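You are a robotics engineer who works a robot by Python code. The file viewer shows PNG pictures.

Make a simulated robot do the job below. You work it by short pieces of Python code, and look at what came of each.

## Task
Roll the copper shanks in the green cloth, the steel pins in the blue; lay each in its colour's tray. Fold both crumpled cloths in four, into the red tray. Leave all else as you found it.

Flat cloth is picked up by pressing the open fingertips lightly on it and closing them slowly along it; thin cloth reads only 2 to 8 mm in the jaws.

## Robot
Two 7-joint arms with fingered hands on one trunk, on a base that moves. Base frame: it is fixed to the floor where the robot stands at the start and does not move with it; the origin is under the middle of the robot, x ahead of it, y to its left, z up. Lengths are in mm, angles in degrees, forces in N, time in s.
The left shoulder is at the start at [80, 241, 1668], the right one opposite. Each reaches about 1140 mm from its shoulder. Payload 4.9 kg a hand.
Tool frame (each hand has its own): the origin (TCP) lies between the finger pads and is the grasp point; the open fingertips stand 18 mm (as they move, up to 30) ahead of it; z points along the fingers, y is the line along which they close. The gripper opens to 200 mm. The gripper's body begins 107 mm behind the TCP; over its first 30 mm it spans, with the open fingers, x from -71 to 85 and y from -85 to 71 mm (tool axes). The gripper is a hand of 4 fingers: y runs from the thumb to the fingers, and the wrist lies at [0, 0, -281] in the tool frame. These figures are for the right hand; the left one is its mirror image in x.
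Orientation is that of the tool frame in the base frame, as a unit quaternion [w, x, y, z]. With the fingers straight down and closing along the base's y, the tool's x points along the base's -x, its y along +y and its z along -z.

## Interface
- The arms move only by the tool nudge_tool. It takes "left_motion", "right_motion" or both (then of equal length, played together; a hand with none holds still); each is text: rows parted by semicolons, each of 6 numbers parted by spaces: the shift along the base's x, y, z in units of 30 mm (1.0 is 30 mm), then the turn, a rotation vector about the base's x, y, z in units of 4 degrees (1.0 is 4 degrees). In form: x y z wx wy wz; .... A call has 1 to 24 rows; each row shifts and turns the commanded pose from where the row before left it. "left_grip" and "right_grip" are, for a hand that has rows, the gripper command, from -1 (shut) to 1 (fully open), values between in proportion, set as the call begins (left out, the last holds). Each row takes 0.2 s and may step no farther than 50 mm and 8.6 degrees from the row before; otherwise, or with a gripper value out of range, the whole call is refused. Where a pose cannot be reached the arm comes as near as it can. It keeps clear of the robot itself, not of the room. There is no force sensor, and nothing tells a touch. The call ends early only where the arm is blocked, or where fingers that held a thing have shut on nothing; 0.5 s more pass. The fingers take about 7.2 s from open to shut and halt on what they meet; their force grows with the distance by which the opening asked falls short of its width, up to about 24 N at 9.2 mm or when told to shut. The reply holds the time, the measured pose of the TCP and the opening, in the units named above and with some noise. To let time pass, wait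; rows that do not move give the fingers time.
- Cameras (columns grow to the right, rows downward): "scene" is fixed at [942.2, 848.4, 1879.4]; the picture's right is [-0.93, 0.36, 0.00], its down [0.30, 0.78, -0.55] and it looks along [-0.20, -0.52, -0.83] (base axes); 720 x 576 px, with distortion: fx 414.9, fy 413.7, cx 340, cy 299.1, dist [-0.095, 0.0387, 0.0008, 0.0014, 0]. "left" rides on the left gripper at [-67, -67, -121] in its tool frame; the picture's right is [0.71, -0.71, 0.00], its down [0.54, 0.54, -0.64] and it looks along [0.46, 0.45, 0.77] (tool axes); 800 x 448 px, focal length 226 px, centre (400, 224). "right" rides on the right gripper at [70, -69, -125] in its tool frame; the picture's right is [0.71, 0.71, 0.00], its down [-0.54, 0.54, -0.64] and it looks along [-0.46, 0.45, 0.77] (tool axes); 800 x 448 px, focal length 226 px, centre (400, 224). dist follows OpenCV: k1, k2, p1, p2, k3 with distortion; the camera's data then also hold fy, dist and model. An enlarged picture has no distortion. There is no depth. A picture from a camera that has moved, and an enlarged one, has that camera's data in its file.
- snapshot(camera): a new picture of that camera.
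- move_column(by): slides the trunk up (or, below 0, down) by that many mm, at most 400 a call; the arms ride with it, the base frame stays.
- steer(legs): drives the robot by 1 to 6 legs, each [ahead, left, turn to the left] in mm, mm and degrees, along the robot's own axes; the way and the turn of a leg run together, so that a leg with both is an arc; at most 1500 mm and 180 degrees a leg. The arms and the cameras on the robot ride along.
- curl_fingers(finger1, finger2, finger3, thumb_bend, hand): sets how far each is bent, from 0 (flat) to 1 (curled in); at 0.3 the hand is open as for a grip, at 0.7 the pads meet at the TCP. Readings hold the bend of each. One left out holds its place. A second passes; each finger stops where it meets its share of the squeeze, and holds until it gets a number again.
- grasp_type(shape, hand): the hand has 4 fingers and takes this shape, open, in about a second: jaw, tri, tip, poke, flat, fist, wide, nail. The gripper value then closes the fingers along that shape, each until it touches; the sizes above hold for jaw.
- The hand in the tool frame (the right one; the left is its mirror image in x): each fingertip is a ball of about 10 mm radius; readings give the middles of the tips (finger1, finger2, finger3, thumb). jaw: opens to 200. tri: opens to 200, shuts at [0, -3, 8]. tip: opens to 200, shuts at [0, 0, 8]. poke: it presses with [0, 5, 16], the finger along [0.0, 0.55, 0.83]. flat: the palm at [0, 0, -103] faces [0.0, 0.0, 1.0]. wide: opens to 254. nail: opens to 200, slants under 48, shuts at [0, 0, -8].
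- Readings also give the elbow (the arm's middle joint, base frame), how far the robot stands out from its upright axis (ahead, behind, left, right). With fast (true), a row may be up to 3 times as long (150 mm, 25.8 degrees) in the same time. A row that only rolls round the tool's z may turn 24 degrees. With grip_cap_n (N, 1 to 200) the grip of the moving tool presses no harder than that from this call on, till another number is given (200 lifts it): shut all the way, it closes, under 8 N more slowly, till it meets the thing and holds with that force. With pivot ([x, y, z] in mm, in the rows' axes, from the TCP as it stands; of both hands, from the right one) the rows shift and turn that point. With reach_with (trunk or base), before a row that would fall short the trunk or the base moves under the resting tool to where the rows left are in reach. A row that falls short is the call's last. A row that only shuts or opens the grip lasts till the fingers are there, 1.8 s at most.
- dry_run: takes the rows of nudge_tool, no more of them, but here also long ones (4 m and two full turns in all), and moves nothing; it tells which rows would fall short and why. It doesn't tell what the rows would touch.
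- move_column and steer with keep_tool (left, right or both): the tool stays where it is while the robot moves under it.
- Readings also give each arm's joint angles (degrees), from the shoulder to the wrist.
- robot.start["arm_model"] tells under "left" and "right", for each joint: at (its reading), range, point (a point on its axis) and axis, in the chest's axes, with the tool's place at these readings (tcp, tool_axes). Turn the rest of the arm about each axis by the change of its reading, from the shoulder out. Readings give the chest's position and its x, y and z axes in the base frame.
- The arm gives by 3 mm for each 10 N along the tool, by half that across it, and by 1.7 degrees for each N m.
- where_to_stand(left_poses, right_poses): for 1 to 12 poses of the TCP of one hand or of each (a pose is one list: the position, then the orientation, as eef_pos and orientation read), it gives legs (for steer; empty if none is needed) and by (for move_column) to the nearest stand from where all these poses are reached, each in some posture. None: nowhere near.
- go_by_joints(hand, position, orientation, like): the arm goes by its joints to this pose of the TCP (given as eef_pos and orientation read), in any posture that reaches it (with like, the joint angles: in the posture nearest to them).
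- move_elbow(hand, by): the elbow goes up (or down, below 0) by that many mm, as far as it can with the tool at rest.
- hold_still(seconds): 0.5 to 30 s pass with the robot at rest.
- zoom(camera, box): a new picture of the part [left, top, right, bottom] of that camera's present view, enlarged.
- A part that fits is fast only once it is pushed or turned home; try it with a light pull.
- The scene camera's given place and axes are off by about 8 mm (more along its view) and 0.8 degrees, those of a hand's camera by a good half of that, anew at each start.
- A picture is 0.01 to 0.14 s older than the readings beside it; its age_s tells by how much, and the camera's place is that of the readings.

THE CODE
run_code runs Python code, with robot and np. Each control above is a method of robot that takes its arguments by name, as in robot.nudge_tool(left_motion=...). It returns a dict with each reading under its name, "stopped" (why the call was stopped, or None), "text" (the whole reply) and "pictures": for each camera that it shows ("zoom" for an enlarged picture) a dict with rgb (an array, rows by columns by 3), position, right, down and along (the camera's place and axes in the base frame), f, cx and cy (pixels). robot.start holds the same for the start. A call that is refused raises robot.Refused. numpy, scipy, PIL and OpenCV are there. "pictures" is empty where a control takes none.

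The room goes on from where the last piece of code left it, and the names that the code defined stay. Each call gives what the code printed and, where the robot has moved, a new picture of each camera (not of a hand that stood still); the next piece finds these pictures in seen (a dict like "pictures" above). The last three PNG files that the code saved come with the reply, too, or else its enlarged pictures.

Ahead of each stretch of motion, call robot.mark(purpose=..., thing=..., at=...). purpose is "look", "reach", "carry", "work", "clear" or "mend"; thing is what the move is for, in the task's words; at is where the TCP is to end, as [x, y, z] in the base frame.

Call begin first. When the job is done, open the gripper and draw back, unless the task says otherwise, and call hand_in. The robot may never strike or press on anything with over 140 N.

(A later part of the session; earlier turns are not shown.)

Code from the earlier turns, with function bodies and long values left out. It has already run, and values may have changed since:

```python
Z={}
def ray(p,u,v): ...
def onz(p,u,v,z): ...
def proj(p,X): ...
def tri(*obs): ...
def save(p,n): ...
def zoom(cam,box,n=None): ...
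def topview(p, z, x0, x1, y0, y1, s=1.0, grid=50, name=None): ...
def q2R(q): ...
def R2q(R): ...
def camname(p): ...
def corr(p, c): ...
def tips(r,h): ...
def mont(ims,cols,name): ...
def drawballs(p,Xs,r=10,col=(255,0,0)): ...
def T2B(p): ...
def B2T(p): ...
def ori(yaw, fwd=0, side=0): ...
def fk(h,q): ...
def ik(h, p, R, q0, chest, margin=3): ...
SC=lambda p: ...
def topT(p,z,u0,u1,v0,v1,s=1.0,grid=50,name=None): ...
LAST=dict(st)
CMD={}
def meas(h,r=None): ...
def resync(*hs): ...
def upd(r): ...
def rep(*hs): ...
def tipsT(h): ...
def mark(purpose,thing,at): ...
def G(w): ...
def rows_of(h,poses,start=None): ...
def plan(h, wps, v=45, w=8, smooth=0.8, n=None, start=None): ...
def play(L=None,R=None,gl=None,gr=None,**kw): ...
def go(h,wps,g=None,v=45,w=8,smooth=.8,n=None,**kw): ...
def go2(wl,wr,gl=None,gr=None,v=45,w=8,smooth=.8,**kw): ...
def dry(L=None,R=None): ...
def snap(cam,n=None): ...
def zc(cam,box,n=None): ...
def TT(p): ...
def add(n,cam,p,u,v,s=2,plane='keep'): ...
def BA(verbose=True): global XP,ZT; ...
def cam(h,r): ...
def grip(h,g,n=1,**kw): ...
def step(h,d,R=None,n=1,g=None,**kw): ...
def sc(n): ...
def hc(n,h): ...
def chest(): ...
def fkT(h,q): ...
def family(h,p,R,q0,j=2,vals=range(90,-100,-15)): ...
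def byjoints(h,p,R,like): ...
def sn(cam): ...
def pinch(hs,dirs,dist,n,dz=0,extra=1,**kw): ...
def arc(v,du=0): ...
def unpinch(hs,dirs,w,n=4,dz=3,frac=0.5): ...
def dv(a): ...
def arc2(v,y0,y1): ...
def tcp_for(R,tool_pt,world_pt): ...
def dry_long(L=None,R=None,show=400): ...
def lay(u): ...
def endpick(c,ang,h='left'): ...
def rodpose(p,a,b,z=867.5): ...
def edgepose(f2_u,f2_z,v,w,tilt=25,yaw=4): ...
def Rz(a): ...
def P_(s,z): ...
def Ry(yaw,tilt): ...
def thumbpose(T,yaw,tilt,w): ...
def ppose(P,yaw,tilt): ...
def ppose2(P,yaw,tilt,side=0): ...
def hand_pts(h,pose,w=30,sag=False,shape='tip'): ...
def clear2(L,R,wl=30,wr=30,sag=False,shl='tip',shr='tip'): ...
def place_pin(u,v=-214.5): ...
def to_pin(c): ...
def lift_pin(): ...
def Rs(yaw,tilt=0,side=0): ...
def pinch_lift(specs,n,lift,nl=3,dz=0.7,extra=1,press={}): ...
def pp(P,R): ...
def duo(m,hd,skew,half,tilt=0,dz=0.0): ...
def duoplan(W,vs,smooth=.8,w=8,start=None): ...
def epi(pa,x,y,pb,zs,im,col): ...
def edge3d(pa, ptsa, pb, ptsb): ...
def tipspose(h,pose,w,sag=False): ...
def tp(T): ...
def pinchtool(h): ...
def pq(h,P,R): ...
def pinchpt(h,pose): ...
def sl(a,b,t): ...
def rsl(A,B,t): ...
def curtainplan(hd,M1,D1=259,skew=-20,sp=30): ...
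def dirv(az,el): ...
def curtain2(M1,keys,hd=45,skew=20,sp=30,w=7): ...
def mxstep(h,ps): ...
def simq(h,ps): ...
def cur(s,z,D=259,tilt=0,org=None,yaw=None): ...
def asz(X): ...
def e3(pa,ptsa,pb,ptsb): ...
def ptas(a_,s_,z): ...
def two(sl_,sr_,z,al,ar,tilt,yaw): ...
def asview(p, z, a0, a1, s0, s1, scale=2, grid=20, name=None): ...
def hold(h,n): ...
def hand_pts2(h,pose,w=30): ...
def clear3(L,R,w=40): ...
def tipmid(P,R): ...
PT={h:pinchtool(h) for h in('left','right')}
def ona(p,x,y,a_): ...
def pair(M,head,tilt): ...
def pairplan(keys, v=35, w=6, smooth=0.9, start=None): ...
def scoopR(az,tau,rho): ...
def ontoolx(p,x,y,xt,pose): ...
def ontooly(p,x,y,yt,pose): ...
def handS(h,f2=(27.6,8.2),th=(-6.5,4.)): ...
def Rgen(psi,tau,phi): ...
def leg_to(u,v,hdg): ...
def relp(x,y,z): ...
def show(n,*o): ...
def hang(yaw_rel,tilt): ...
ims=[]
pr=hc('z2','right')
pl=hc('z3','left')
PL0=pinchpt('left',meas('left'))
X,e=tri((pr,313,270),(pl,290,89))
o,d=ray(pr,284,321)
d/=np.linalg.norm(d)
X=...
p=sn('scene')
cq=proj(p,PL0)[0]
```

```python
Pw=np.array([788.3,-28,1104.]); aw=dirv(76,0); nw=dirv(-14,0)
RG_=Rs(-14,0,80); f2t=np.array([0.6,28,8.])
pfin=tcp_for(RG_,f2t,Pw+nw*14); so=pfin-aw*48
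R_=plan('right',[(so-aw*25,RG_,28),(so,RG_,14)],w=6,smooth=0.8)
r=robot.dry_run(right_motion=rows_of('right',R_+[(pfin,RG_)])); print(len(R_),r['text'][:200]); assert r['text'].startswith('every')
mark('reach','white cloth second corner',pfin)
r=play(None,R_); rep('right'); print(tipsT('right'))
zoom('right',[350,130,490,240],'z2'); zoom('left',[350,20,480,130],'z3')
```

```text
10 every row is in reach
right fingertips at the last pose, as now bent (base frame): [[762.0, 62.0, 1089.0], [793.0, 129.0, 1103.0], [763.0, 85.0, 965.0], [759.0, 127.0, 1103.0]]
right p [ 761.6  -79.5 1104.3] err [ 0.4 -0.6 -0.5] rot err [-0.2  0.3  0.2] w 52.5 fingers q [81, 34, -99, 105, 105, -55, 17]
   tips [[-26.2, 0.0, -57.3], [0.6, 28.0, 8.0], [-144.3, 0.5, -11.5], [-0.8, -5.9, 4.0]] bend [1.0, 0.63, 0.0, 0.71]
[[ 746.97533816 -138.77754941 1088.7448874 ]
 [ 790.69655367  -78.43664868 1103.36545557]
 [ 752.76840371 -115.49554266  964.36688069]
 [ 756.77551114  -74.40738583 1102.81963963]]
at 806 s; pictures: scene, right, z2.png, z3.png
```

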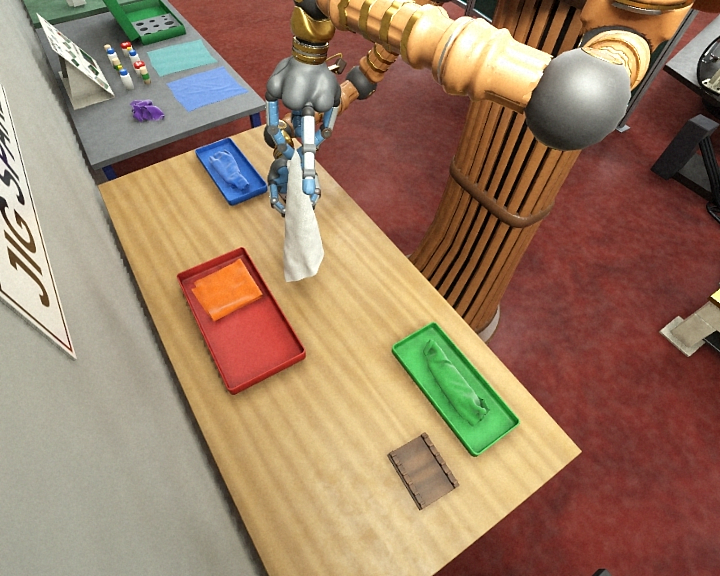

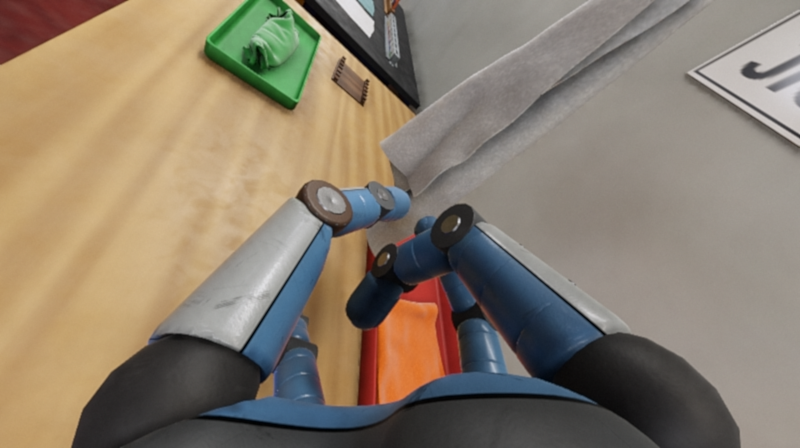

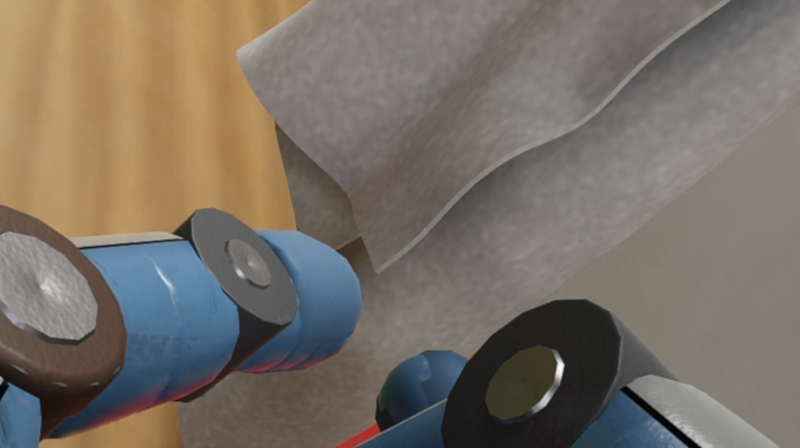

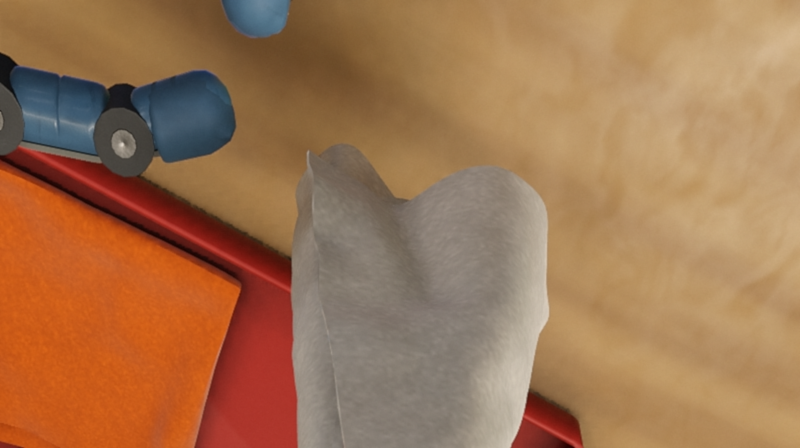

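```python
pr0=pr; pr=hc('z2','right');pl=hc('z3','left'); T=tipsT('right')
X,e=tri((pr,380,272),(pl,308,150)); print('F',X,e)
print(e3(pr,[(380,272),(420,240),(460,198),(510,160),(570,132),(610,100)],pl,[(308,150),(308,165),(313,185),(313,225),(319,270),(325,315),(333,360),(345,447)]).round(1))
print(e3(pr,[(380,272),(362,235),(350,195),(310,160),(275,120)],pl,[(308,150),(325,160),(350,178),(380,195),(410,200),(440,180),(490,166),(530,185),(547,220)]).round(1))
print('inner corner',tri((pr,310,262),(pr0,284,321)))
im=drawballs(pl,[T[1],T[3]]);save(im,'a')
```

```text
F [ 788.5  -43.9 1097.4] [0.8, 0.8]
[[ 790.9  -42.4 1096.1    0. ]
 [ 792.7  -39.1 1106.1    0. ]
 [ 789.9  -38.3 1119.1    0. ]
 [ 790.4  -36.7 1131.1    0. ]
 [ 797.8  -31.6 1141.     0. ]
 [ 798.5  -29.6 1149.8    0. ]]
[[ 788.5  -43.9 1097.4    0.8]
 [ 790.1  -30.2 1092.8    0. ]
 [ 791.4  -14.5 1089.2    0. ]
 [ 786.1   -1.1 1082.     0.1]
 [ 777.     8.  1079.7    0.1]]
inner corner (array([ 796.7,  -19.5, 1070.1]), [0.1, 0.1])
at 806 s; pictures: a.png
```

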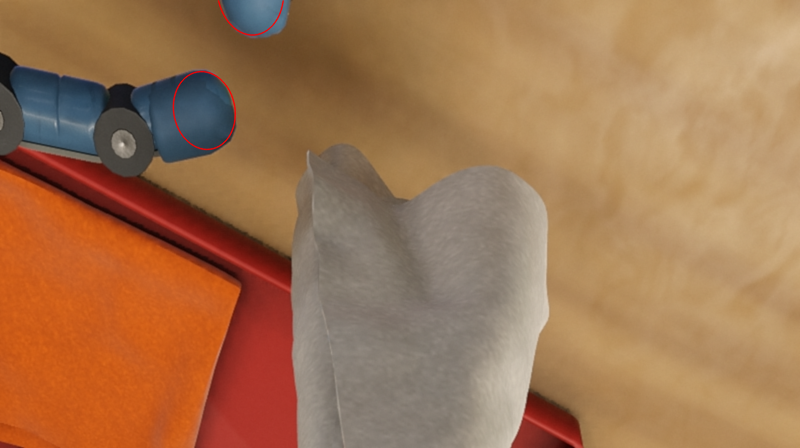

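```python
err=meas('right')[0]-CMD['right'][0]
tg=[(795,-68,1104),(799.5,-56,1105),(802,-45,1105.5),(803,-36,1106),(803,-30,1106),(802,-27.5,1106)]
R_=[(tcp_for(RG_,f2t,np.array(x,float))-err,RG_) for x in tg]
r=play(None,R_); rep('right'); print(tipsT('right'))
zoom('right',[350,150,470,240],'z2'); zoom('left',[350,20,470,110],'z3')
```

```text
right p [ 772.7  -28.6 1107.3] err [ 0.3 -0.7  0. ] rot err [-0.3  0.2  0. ] w 52.5 fingers q [74, 33, -97, 105, 102, -50, 20]
   tips [[-26.2, 0.0, -57.3], [0.6, 28.0, 8.0], [-144.3, 0.5, -11.5], [-0.8, -5.9, 4.0]] bend [1.0, 0.63, 0.0, 0.71]
[[ 757.9385301   -87.84856675 1091.79881987]
 [ 801.81788605  -27.61650229 1106.39438538]
 [ 763.92705845  -64.72864329  967.39983809]
 [ 767.90914857  -23.49042756 1105.80869808]]
at 807 s; pictures: scene, right, z2.png, z3.png
```

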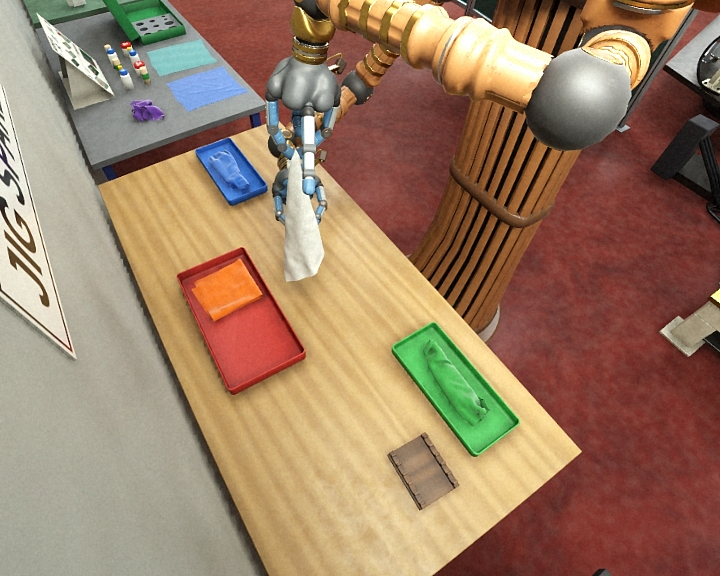

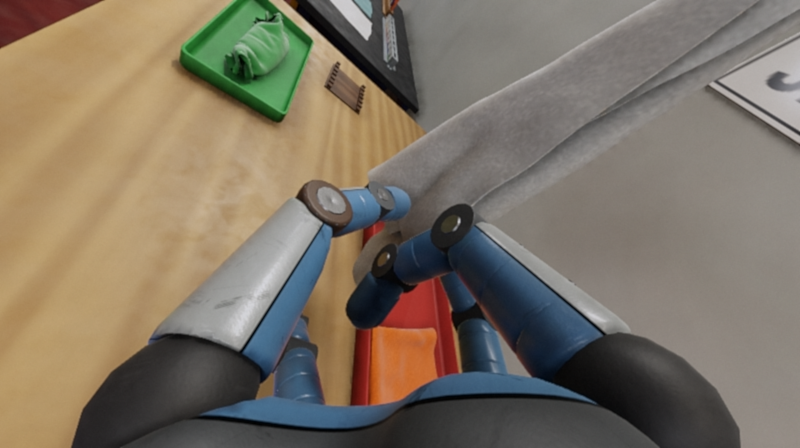

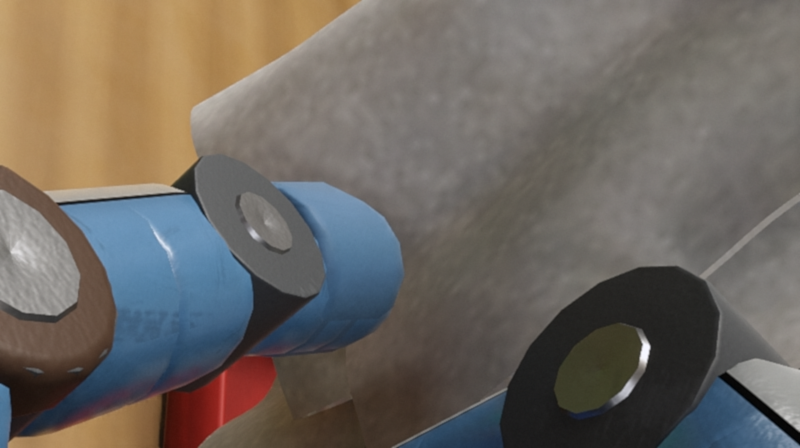

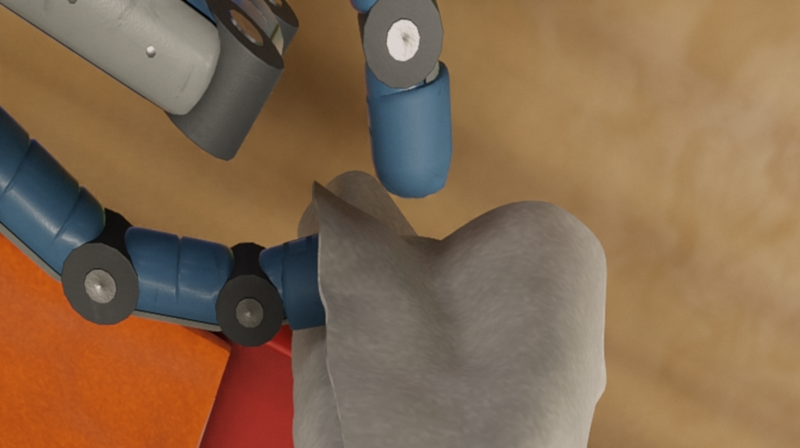

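```python
mark('work','white cloth second corner',CMD['right'][0])
r=upd(robot.curl_fingers(finger2=0.72,hand='right')); print(LAST['right_fingertips'])
p0_=CMD['right'][0]
R_=[(p0_+nw*min(10,3+0.9*k),RG_) for k in range(12)]
r=play(None,R_); rep('right','left')
zoom('right',[350,150,470,240],'z2'); zoom('left',[350,20,470,110],'z3')
```

```text
[[-26.2, 0.0, -57.3], [0.4, 18.7, 7.9], [-144.3, 0.5, -11.5], [-0.8, -5.9, 4.0]]
right p [ 782.9  -30.8 1106.9] err [ 0.7 -0.5 -0.4] rot err [-0.3  0.2  0. ] w 53.2 fingers q [72, 33, -95, 103, 102, -51, 20]
   tips [[-26.2, 0.0, -57.3], [0.1, 11.4, 7.5], [-144.3, 0.5, -11.5], [-0.2, -7.1, 5.9]] bend [1.0, 0.69, 0.0, 0.7]
left p [ 802.9   -1.2 1358.2] err [ 0.7 -1.  -0.5] rot err [0. 0. 0.] w 53.2 fingers q [30, 104, -85, 109, 93, -88, 60]
   tips [[26.2, -0.2, -57.1], [0.4, 11.1, 9.1], [146.3, -0.1, -12.1], [0.1, -8.1, 5.0]] bend [1.0, 0.7, 0.0, 0.7]
at 811 s; pictures: scene, right, z2.png, z3.png
```

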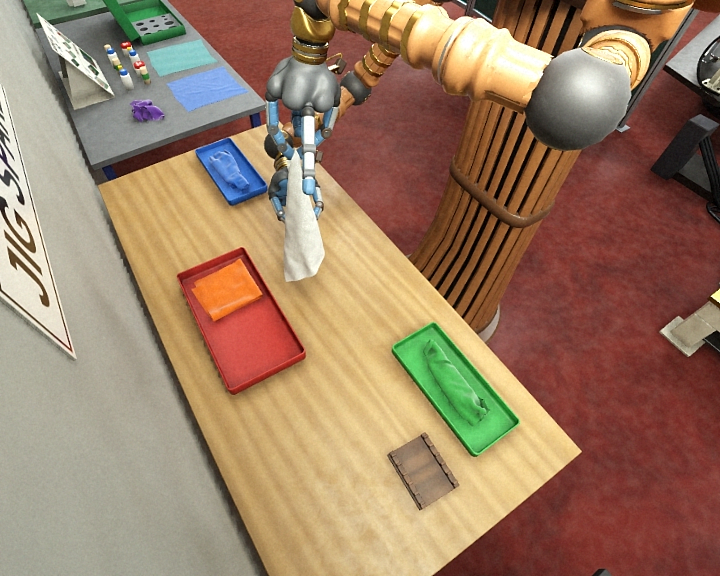

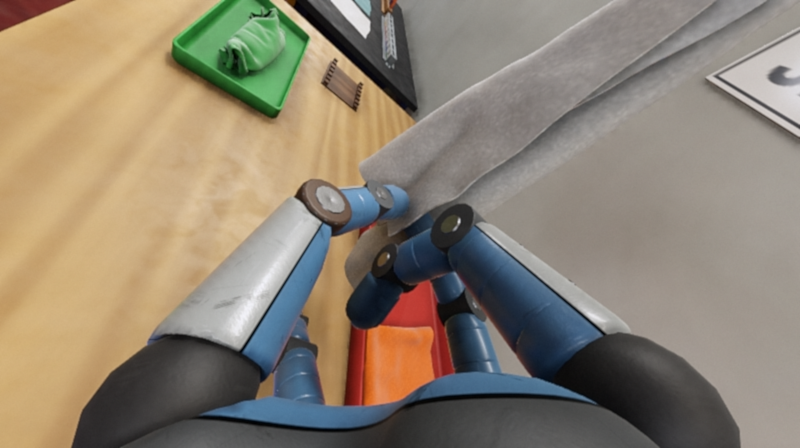

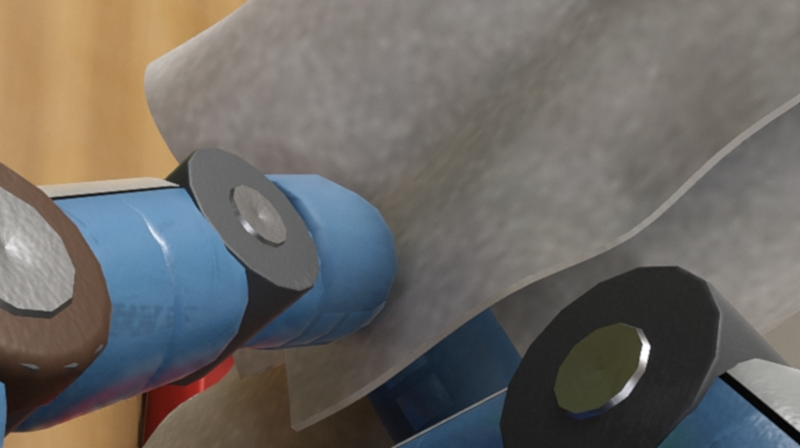

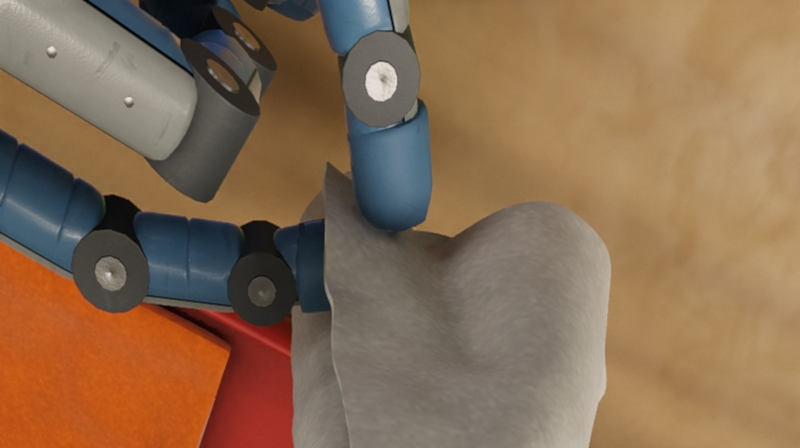

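```python
PT={h:pinchtool(h) for h in('left','right')}
PL0=pinchpt('left',CMD['left']);PR0=pinchpt('right',CMD['right']); M0=(PL0+PR0)/2; e0=(PL0-PR0)/np.linalg.norm(PL0-PR0); print(PL0,PR0,np.linalg.norm(PL0-PR0))
SL,_=handS('left',f2=(11,8));SR,_=handS('right',f2=(11,8))
def clear4(L,R):
    out=[]
    for l,r_ in zip(L,R):
        a=SL[:,:3]@l[1].T+l[0];b=SR[:,:3]@r_[1].T+r_[0]
        out.append((np.linalg.norm(a[:,None]-b[None],axis=2)-SL[:,3][:,None]-SR[:,3][None]).min())
    return np.round(out).astype(int).tolist()
hd=45; av=dirv(45,0); sv=dirv(-45,0); org=np.array([716,-70.])
M1=ptas(0,50,1200); yL=85
W=[]
for t,D in [(0.12,243),(0.3,240),(0.5,240),(0.7,243),(0.85,247),(1,250)]:
    e=sl(e0,av,t);M=M0+(M1-M0)*t+[0,0,18*np.sin(np.pi*t)**2]
    W.append((pq('left',M+e*D/2,rsl(CMD['left'][1],Ry(yL,0),t)),pq('right',M-e*D/2,rsl(CMD['right'][1],Ry(-25,0),t))))
L,R_=duoplan(W,[30]*6,smooth=1.0,w=6)
print(len(L),clear4(L,R_),mxstep('left',L),mxstep('right',R_))
def two2(sl_,sr_,z,al,ar,Rl_,Rr_): return pq('left',ptas(al,sl_,z),Rl_),pq('right',ptas(ar,sr_,z),Rr_)
rest=[two2(12,12,1145,126,-126,Ry(yL,0),Ry(-25,0)),two2(-105,-105,1090,126,-126,Ry(yL,0),Ry(-25,0)),two2(-190,-190,985,126,-126,Ry(yL,0),Ry(-25,0)),
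      two2(-60,-60,975,126,-126,Ry(95,10),Ry(-25,-12)),two2(10,10,884,126,-126,Ry(110,22),Ry(-25,-20))]
LL=L[1::2]+[L[-1]]+[a for a,b in rest]; RR=R_[1::2]+[R_[-1]]+[b for a,b in rest]
r=robot.dry_run(left_motion=rows_of('left',LL),right_motion=rows_of('right',RR)); print(r['text'][:500]); print(clear4(LL,RR))
print(simq('left',LL)[-7:].round().astype(int))
```

```text
[ 805.13343533   -0.52567072 1352.1185203 ] [ 785.851839    -24.44952285 1106.08391836] 247.94587314255904
20 [188, 185, 182, 179, 177, 172, 166, 157, 150, 143, 138, 134, 132, 131, 130, 128, 122, 117, 114, 112] (np.float64(13.7), np.float64(5.9)) (np.float64(15.5), np.float64(4.6))
every row is in reach
left fingertips at the last pose, as now bent (base frame): [[786.0, 139.0, 942.0], [790.0, 182.0, 886.0], [675.0, 90.0, 901.0], [800.0, 166.0, 882.0]]
right fingertips at the last pose, as now bent (base frame): [[669.0, -66.0, 944.0], [664.0, -38.0, 879.0], [626.0, -177.0, 902.0], [647.0, -34.0, 887.0]]
[185, 179, 172, 157, 143, 134, 131, 128, 117, 112, 112, 114, 114, 114, 89, 71]
[[  22   95  -98   92   94  -82  155    0]
 [  22   95  -98   92   94  -82  155    0]
 [  26   92 -102   98   90  -78  157    0]
 [  39   90 -108  115   82  -74  163    0]
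 [  47   83 -120  120   68  -69  164    0]
 [  29   70 -105   97   67  -89  169    0]
 [   7   58  -91   61   58  -96  169    0]]
at 811 s; pictures: scene
```

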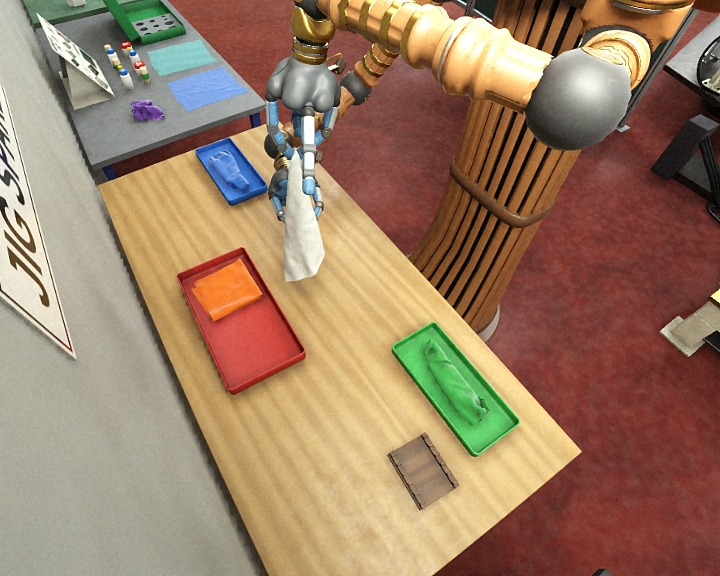

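```python
r=robot.dry_run(left_motion=rows_of('left',L),right_motion=rows_of('right',R_)); assert r['text'].startswith('every')
mark('work','white cloth',L[-1][0])
r=play(L,R_); rep()
p=sn('scene'); c=proj(p,M1-[0,0,130])[0]
zoom('scene',[c[0]-100,c[1]-80,c[0]+100,c[1]+80],'z1')
```

```text
left p [ 840.7  -19.1 1206.4] err [ 0.8 -0.6 -0.6] rot err [ 0.2  0.1 -0. ] w 53.4 fingers q [23, 94, -97, 94, 94, -83, 156]
   tips [[26.2, -0.2, -57.1], [-1.7, 11.7, 7.5], [146.3, -0.1, -12.1], [0.0, -7.5, 6.0]] bend [1.0, 0.7, 0.0, 0.7]
right p [ 661.9 -193.6 1206.3] err [ 0.9 -0.8 -0.4] rot err [ 0.1  0.2 -0.2] w 53.2 fingers q [52, 85, -90, 131, 86, -93, 103]
   tips [[-26.2, 0.0, -57.3], [0.1, 11.4, 7.5], [-144.3, 0.5, -11.5], [-0.2, -7.1, 5.9]] bend [1.0, 0.69, 0.0, 0.7]
at 816 s; pictures: scene, right, left, z1.png
```

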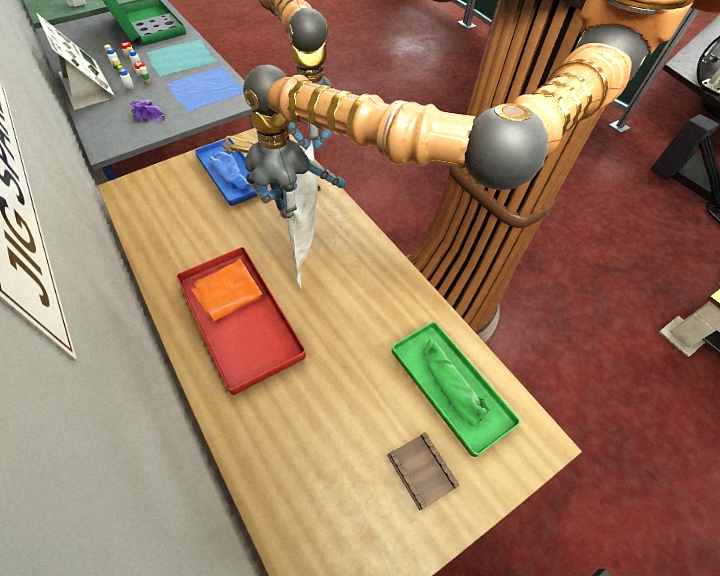

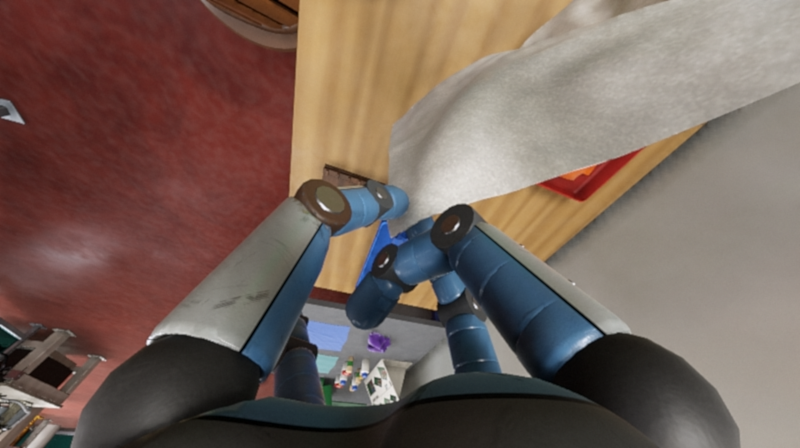

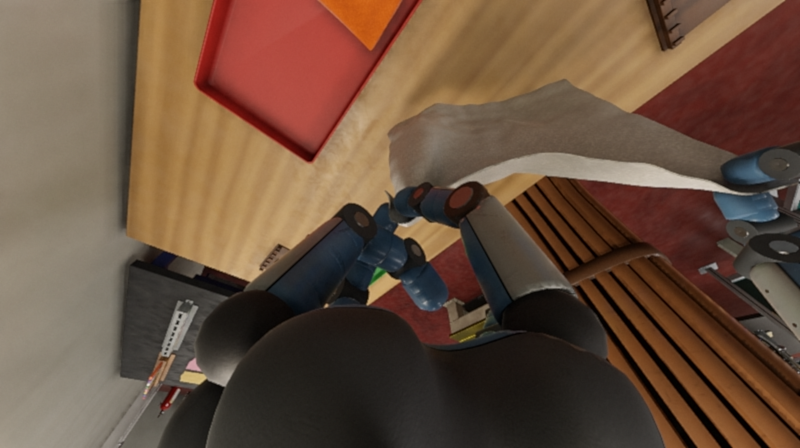

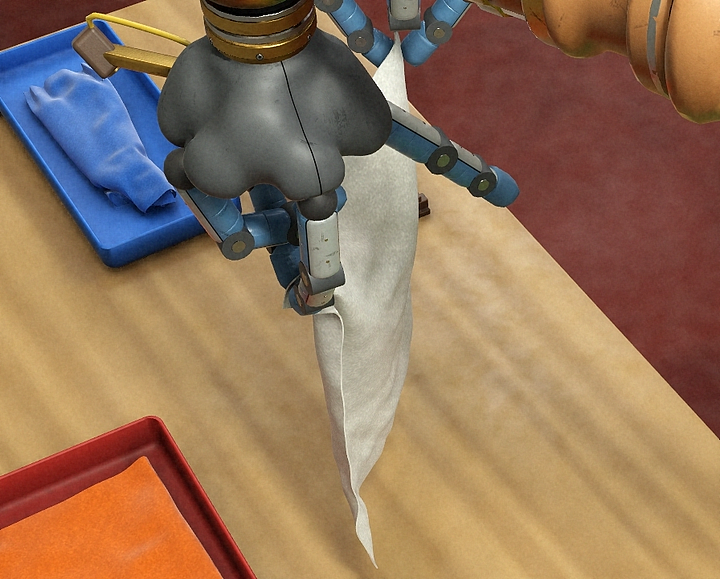

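```python
zoom('left',[370,60,800,260],'z2'); zoom('scene',[c[0]-40,c[1]-50,c[0]+60,c[1]+100],'z1'); zoom('right',[370,0,800,250],'z3')
```

```text
at 817 s; pictures: z2.png, z1.png, z3.png
```

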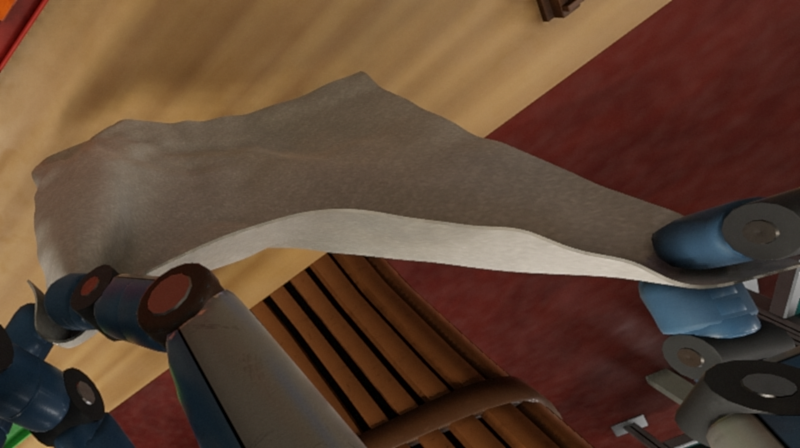

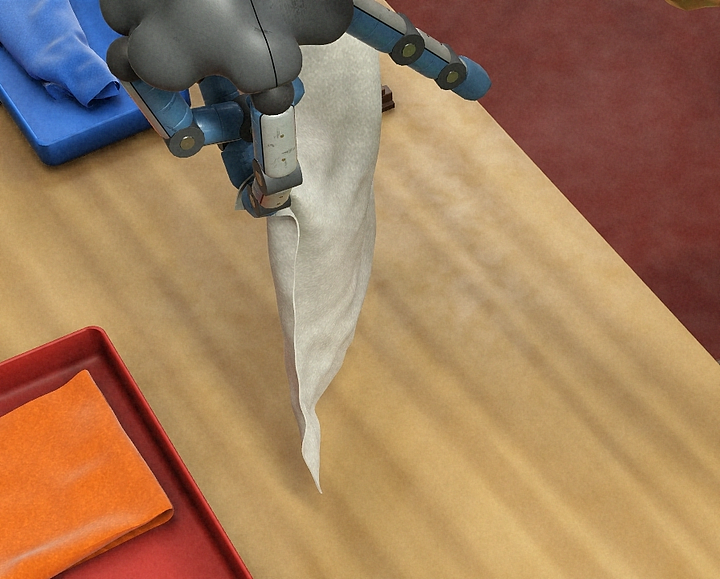

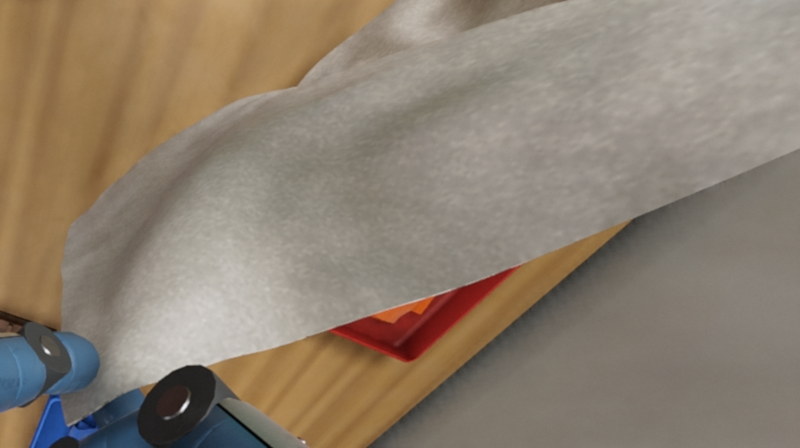

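```python
ps=sc('z1');pl=hc('z2','left');pr=hc('z3','right')
PT={h:pinchtool(h) for h in('left','right')}
PLm=pinchpt('left',meas('left'));PRm=pinchpt('right',meas('right'));print(asz([PLm,PRm]))
X,e=tri((ps,321,493),(pl,32,175)); print('BL',asz(X),e,np.linalg.norm(X-PLm))
X,e=tri((pr,68,232),(pl,363,72)); print('BR',asz(X),e,np.linalg.norm(X-PRm))
E=e3(pr,[(90,412),(130,392),(230,358),(330,328),(420,298),(520,268),(635,218),(720,183),(798,150)],pl,[(800,268),(750,282),(700,285),(670,280),(640,268),(580,252),(520,230),(420,218),(345,208),(290,214),(230,228),(160,268)])
print(np.c_[asz(E[:,:3]),E[:,3]])
E2=e3(pr,[(90,412),(130,392),(230,358),(330,328),(420,298),(520,268),(635,218),(720,183),(798,150)],pl,[(800,268),(750,282),(700,287),(660,282),(600,277),(500,271),(400,259),(330,253),(270,248),(215,268)])
print(np.c_[asz(E2[:,:3]),E2[:,3]])
```

```text
[[ 126.3   51.5 1199.7]
 [-124.9   51.2 1199.6]]
BL [[149.7  20.7 924.7]] [1.0, 1.0] 277.65641265924245
BR [[-154.7   75.7  900.5]] [2.8, 2.8] 301.570885507328
[[-125.4   56.3 1214.2    0. ]
 [-108.8   54.2 1213.5    0. ]
 [ -72.1   63.5 1201.9    0. ]
 [ -33.9   73.7 1191.5    0.1]
 [  -0.8   78.8 1185.9    0.2]
 [  30.4   80.8 1185.9    0.2]
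 [  58.5   74.7 1188.1    0.3]
 [  73.5   69.1 1192.4    0.1]
 [  81.6   65.6 1196.2    2.5]]
[[-125.5   56.4 1214.2    0.1]
 [-108.7   53.8 1214.     0. ]
 [ -72.7   57.8 1208.8    0.2]
 [ -39.7   61.8 1206.5    0. ]
 [  -9.9   66.2 1201.3    0.2]
 [  20.2   70.3 1198.4    0. ]
 [  50.7   68.5 1195.8    0.1]
 [  61.9   65.3 1199.7    3.1]
 [  66.3   63.3 1204.1    8.4]]
at 817 s; pictures: none, as the robot has not moved
```

```python
W=[two2(s_,s_,z,D/2,-D/2,Ry(yL,0),Ry(-25,0)) for s_,z,D in [(8,1146,257),(-108,1088,260),(-192,985,260)]]
L,R_=duoplan(W,[26,27,26],smooth=1.0,w=7)
r=robot.dry_run(left_motion=rows_of('left',L),right_motion=rows_of('right',R_)); print(len(L),r['text'][:60])
assert r['text'].startswith('every')
mark('work','white cloth',L[-1][0])
r=play(L,R_); rep()
p=sn('scene'); c=proj(p,np.array([660,-20,880.]))[0]
zoom('scene',[c[0]-100,c[1]-80,c[0]+100,c[1]+80],'z1')
```

```text
15 every row is in reach
left fingertips at the last pose, as n
left p [672.8 155.4 991.8] err [ 1.7 -0.2  0. ] rot err [ 0.2 -0.  -0.1] w 53.4 fingers q [47, 83, -119, 120, 68, -69, 164]
   tips [[26.2, -0.2, -57.1], [-1.7, 11.7, 7.5], [146.3, -0.1, -12.1], [0.0, -7.5, 6.0]] bend [1.0, 0.7, 0.0, 0.7]
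right p [487.2 -25.3 990.8] err [ 0.8 -0.1 -0.9] rot err [-0.1  0.1 -0.2] w 53.2 fingers q [30, 64, -117, 133, 53, -90, 134]
   tips [[-26.2, 0.0, -57.3], [0.1, 11.4, 7.5], [-144.3, 0.5, -11.5], [-0.2, -7.1, 5.9]] bend [1.0, 0.69, 0.0, 0.7]
at 821 s; pictures: scene, right, left, z1.png
```

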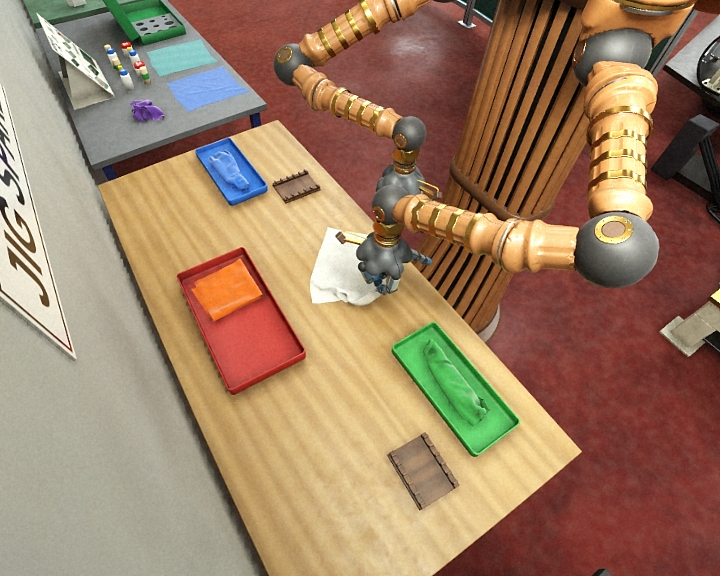

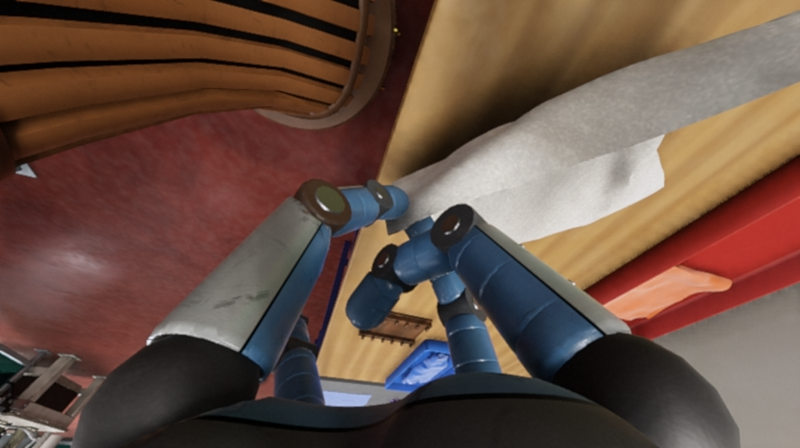

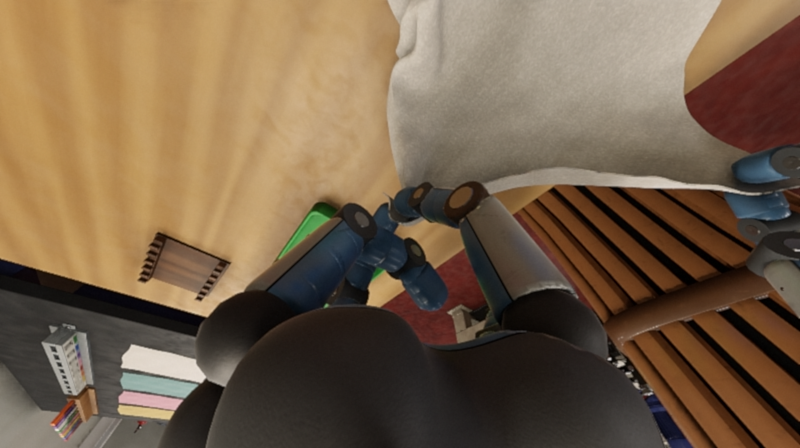

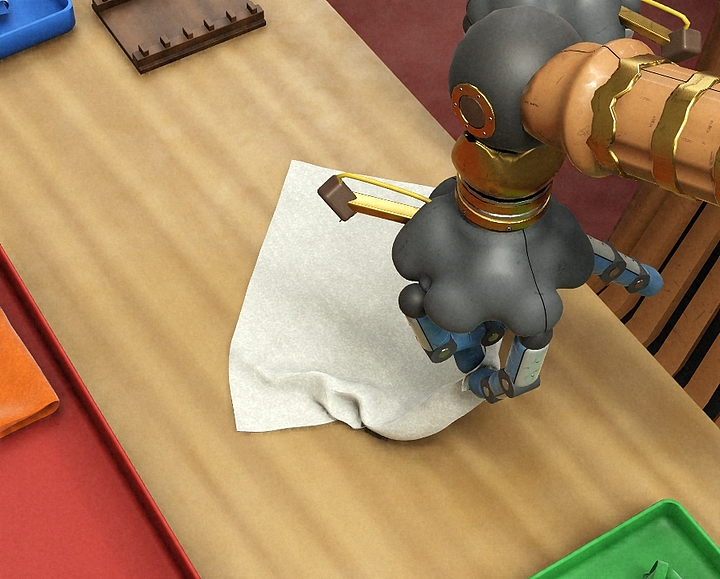

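```python
ps=sc('z1')
cq=proj(ps,np.array([770,60,865.]))[0]; p=sn('scene'); cq=proj(p,np.array([770,60,865.]))[0]
zoom('scene',[cq[0]-40,cq[1]-32,cq[0]+40,cq[1]+32],'z4'); zoom('left',[350,0,500,130],'z2'); zoom('right',[560,100,700,230],'z3')
asview(ps,863,-190,190,-200,60,scale=2,name='t')
mont([Z['z2']['rgb'],Z['z3']['rgb']],1,'m'); save(Z['z4'],'z4b')
```

```text
at 821 s; pictures: t.png, m.png, z4b.png
```

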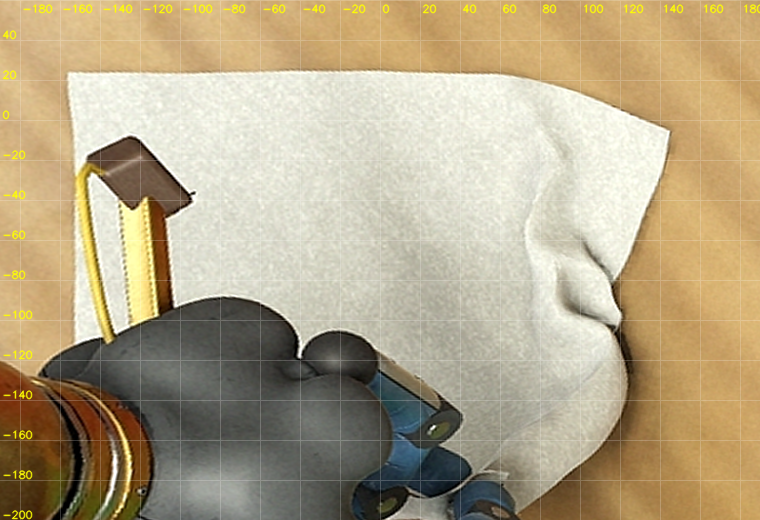

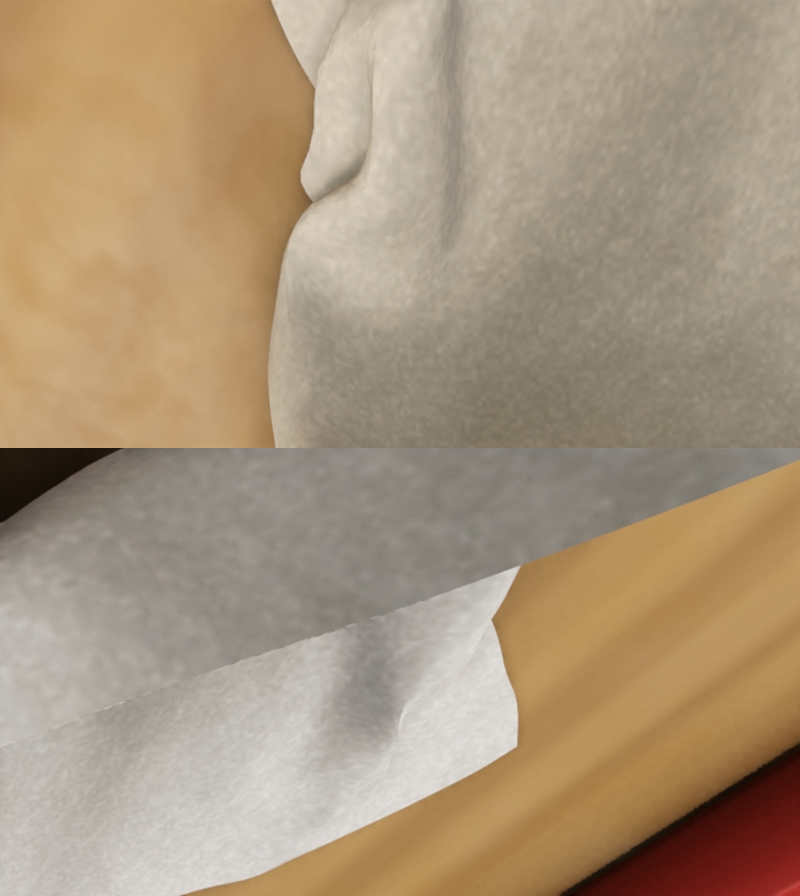

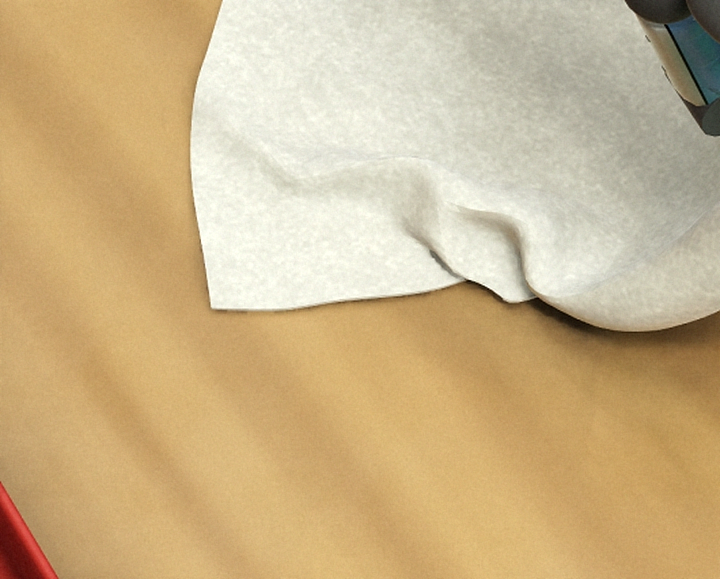

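```python
W=[two2(-130,-131,990,127,-133.5,Ry(88,4),Ry(-25,-5)),two2(-66,-69,971,124,-137,Ry(94,11),Ry(-25,-12)),two2(-20,-24,923,121,-140.5,Ry(101,18),Ry(-25,-18)),two2(0,-4,889,119.5,-142,Ry(105,22),Ry(-25,-20)),two2(1,-3,882,119.5,-142,Ry(105,22),Ry(-25,-20))]
L,R_=duoplan(W,[26,26,22,14,6],smooth=0.8,w=7)
for h,S_,ps_ in(('left',SL,L),('right',SR,R_)):
    X=S_[:,:3]@ps_[-1][1].T+ps_[-1][0]; print(h,'lowest',(X[:,2]-S_[:,3]).min().round(1),'max u',(X[:,0]+S_[:,3]).max().round(),'f3',X[-1].round())
print(len(L),min(clear4(L,R_)))
r=robot.dry_run(left_motion=rows_of('left',L),right_motion=rows_of('right',R_)); print(r['text'][:200])
assert r['text'].startswith('every')
mark('work','white cloth',L[-1][0])
r=play(L,R_); rep()
zoom('scene',[c[0]-100,c[1]-80,c[0]+100,c[1]+80],'z1')
```

```text
left lowest 871.3 max u 914.0 f3 [662. -33. 899.]
right lowest 867.8 max u 750.0 f3 [ 556. -302.  900.]
14 78
every row is in reach
left fingertips at the last pose, as now bent (base frame): [[771.0, 138.0, 940.0], [780.0, 181.0, 884.0], [656.0, 99.0, 899.0], [787.0, 164.0, 878.0]]
right fingertips at the la
left p [802.8   8.2 887.5] err [ 1.3 -1.   0. ] rot err [ 0.2  0.  -0. ] w 53.4 fingers q [8, 66, -105, 67, 69, -89, 172]
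   tips [[26.2, -0.2, -57.1], [-1.7, 11.7, 7.5], [146.3, -0.1, -12.1], [0.0, -7.5, 6.0]] bend [1.0, 0.7, 0.0, 0.7]
right p [ 614.6 -169.1  888.3] err [ 0.9 -0.7 -0.7] rot err [ 0.  -0.1  0.2] w 53.4 fingers q [50, 66, -119, 105, 78, -72, 84]
   tips [[-26.2, 0.0, -57.3], [0.1, 11.4, 7.5], [-144.3, 0.5, -11.5], [-0.2, -7.1, 5.9]] bend [1.0, 0.69, 0.0, 0.7]
at 825 s; pictures: scene, right, left, z1.png
```

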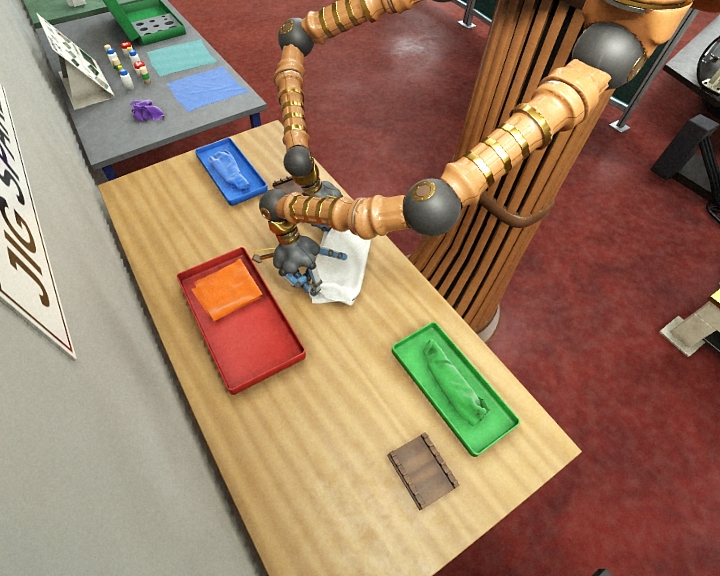

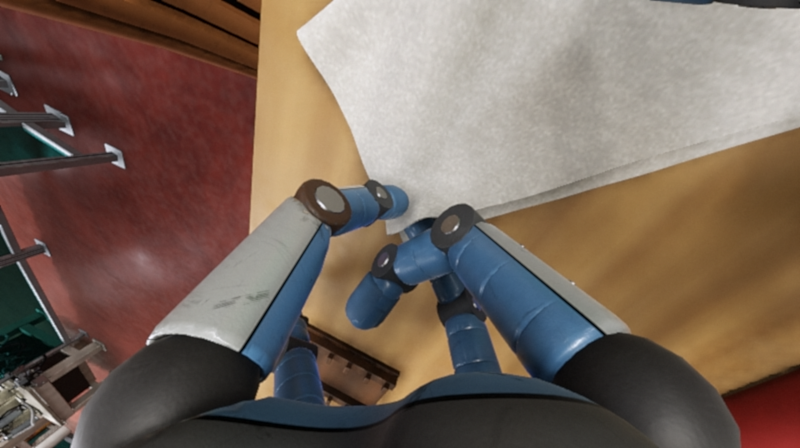

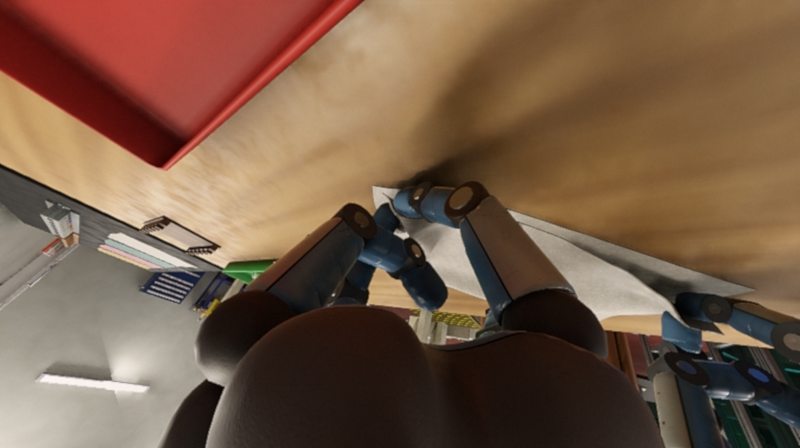

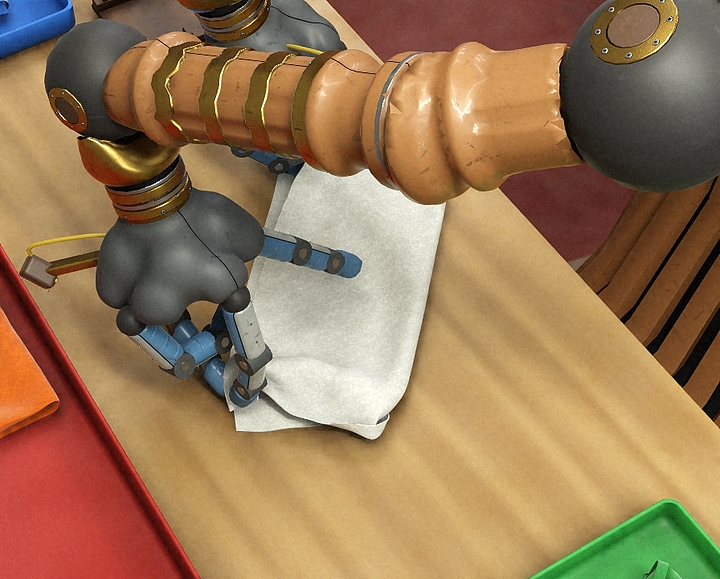

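```python
p=sn('scene'); cq=proj(p,np.array([770,40,870.]))[0]
zoom('scene',[cq[0]-42,cq[1]-34,cq[0]+42,cq[1]+34],'z4'); zoom('left',[360,160,780,360],'z2'); zoom('right',[380,80,800,260],'z3')
mont([Z['z2']['rgb'],Z['z3']['rgb']],1,'m')
mont([asview(sc('z1'),864,-180,180,-150,60),asview(hc('z3','right'),864,-180,180,-150,60)],1,'t'); save(Z['z4'],'z4b')
```

```text
at 825 s; pictures: m.png, t.png, z4b.png
```

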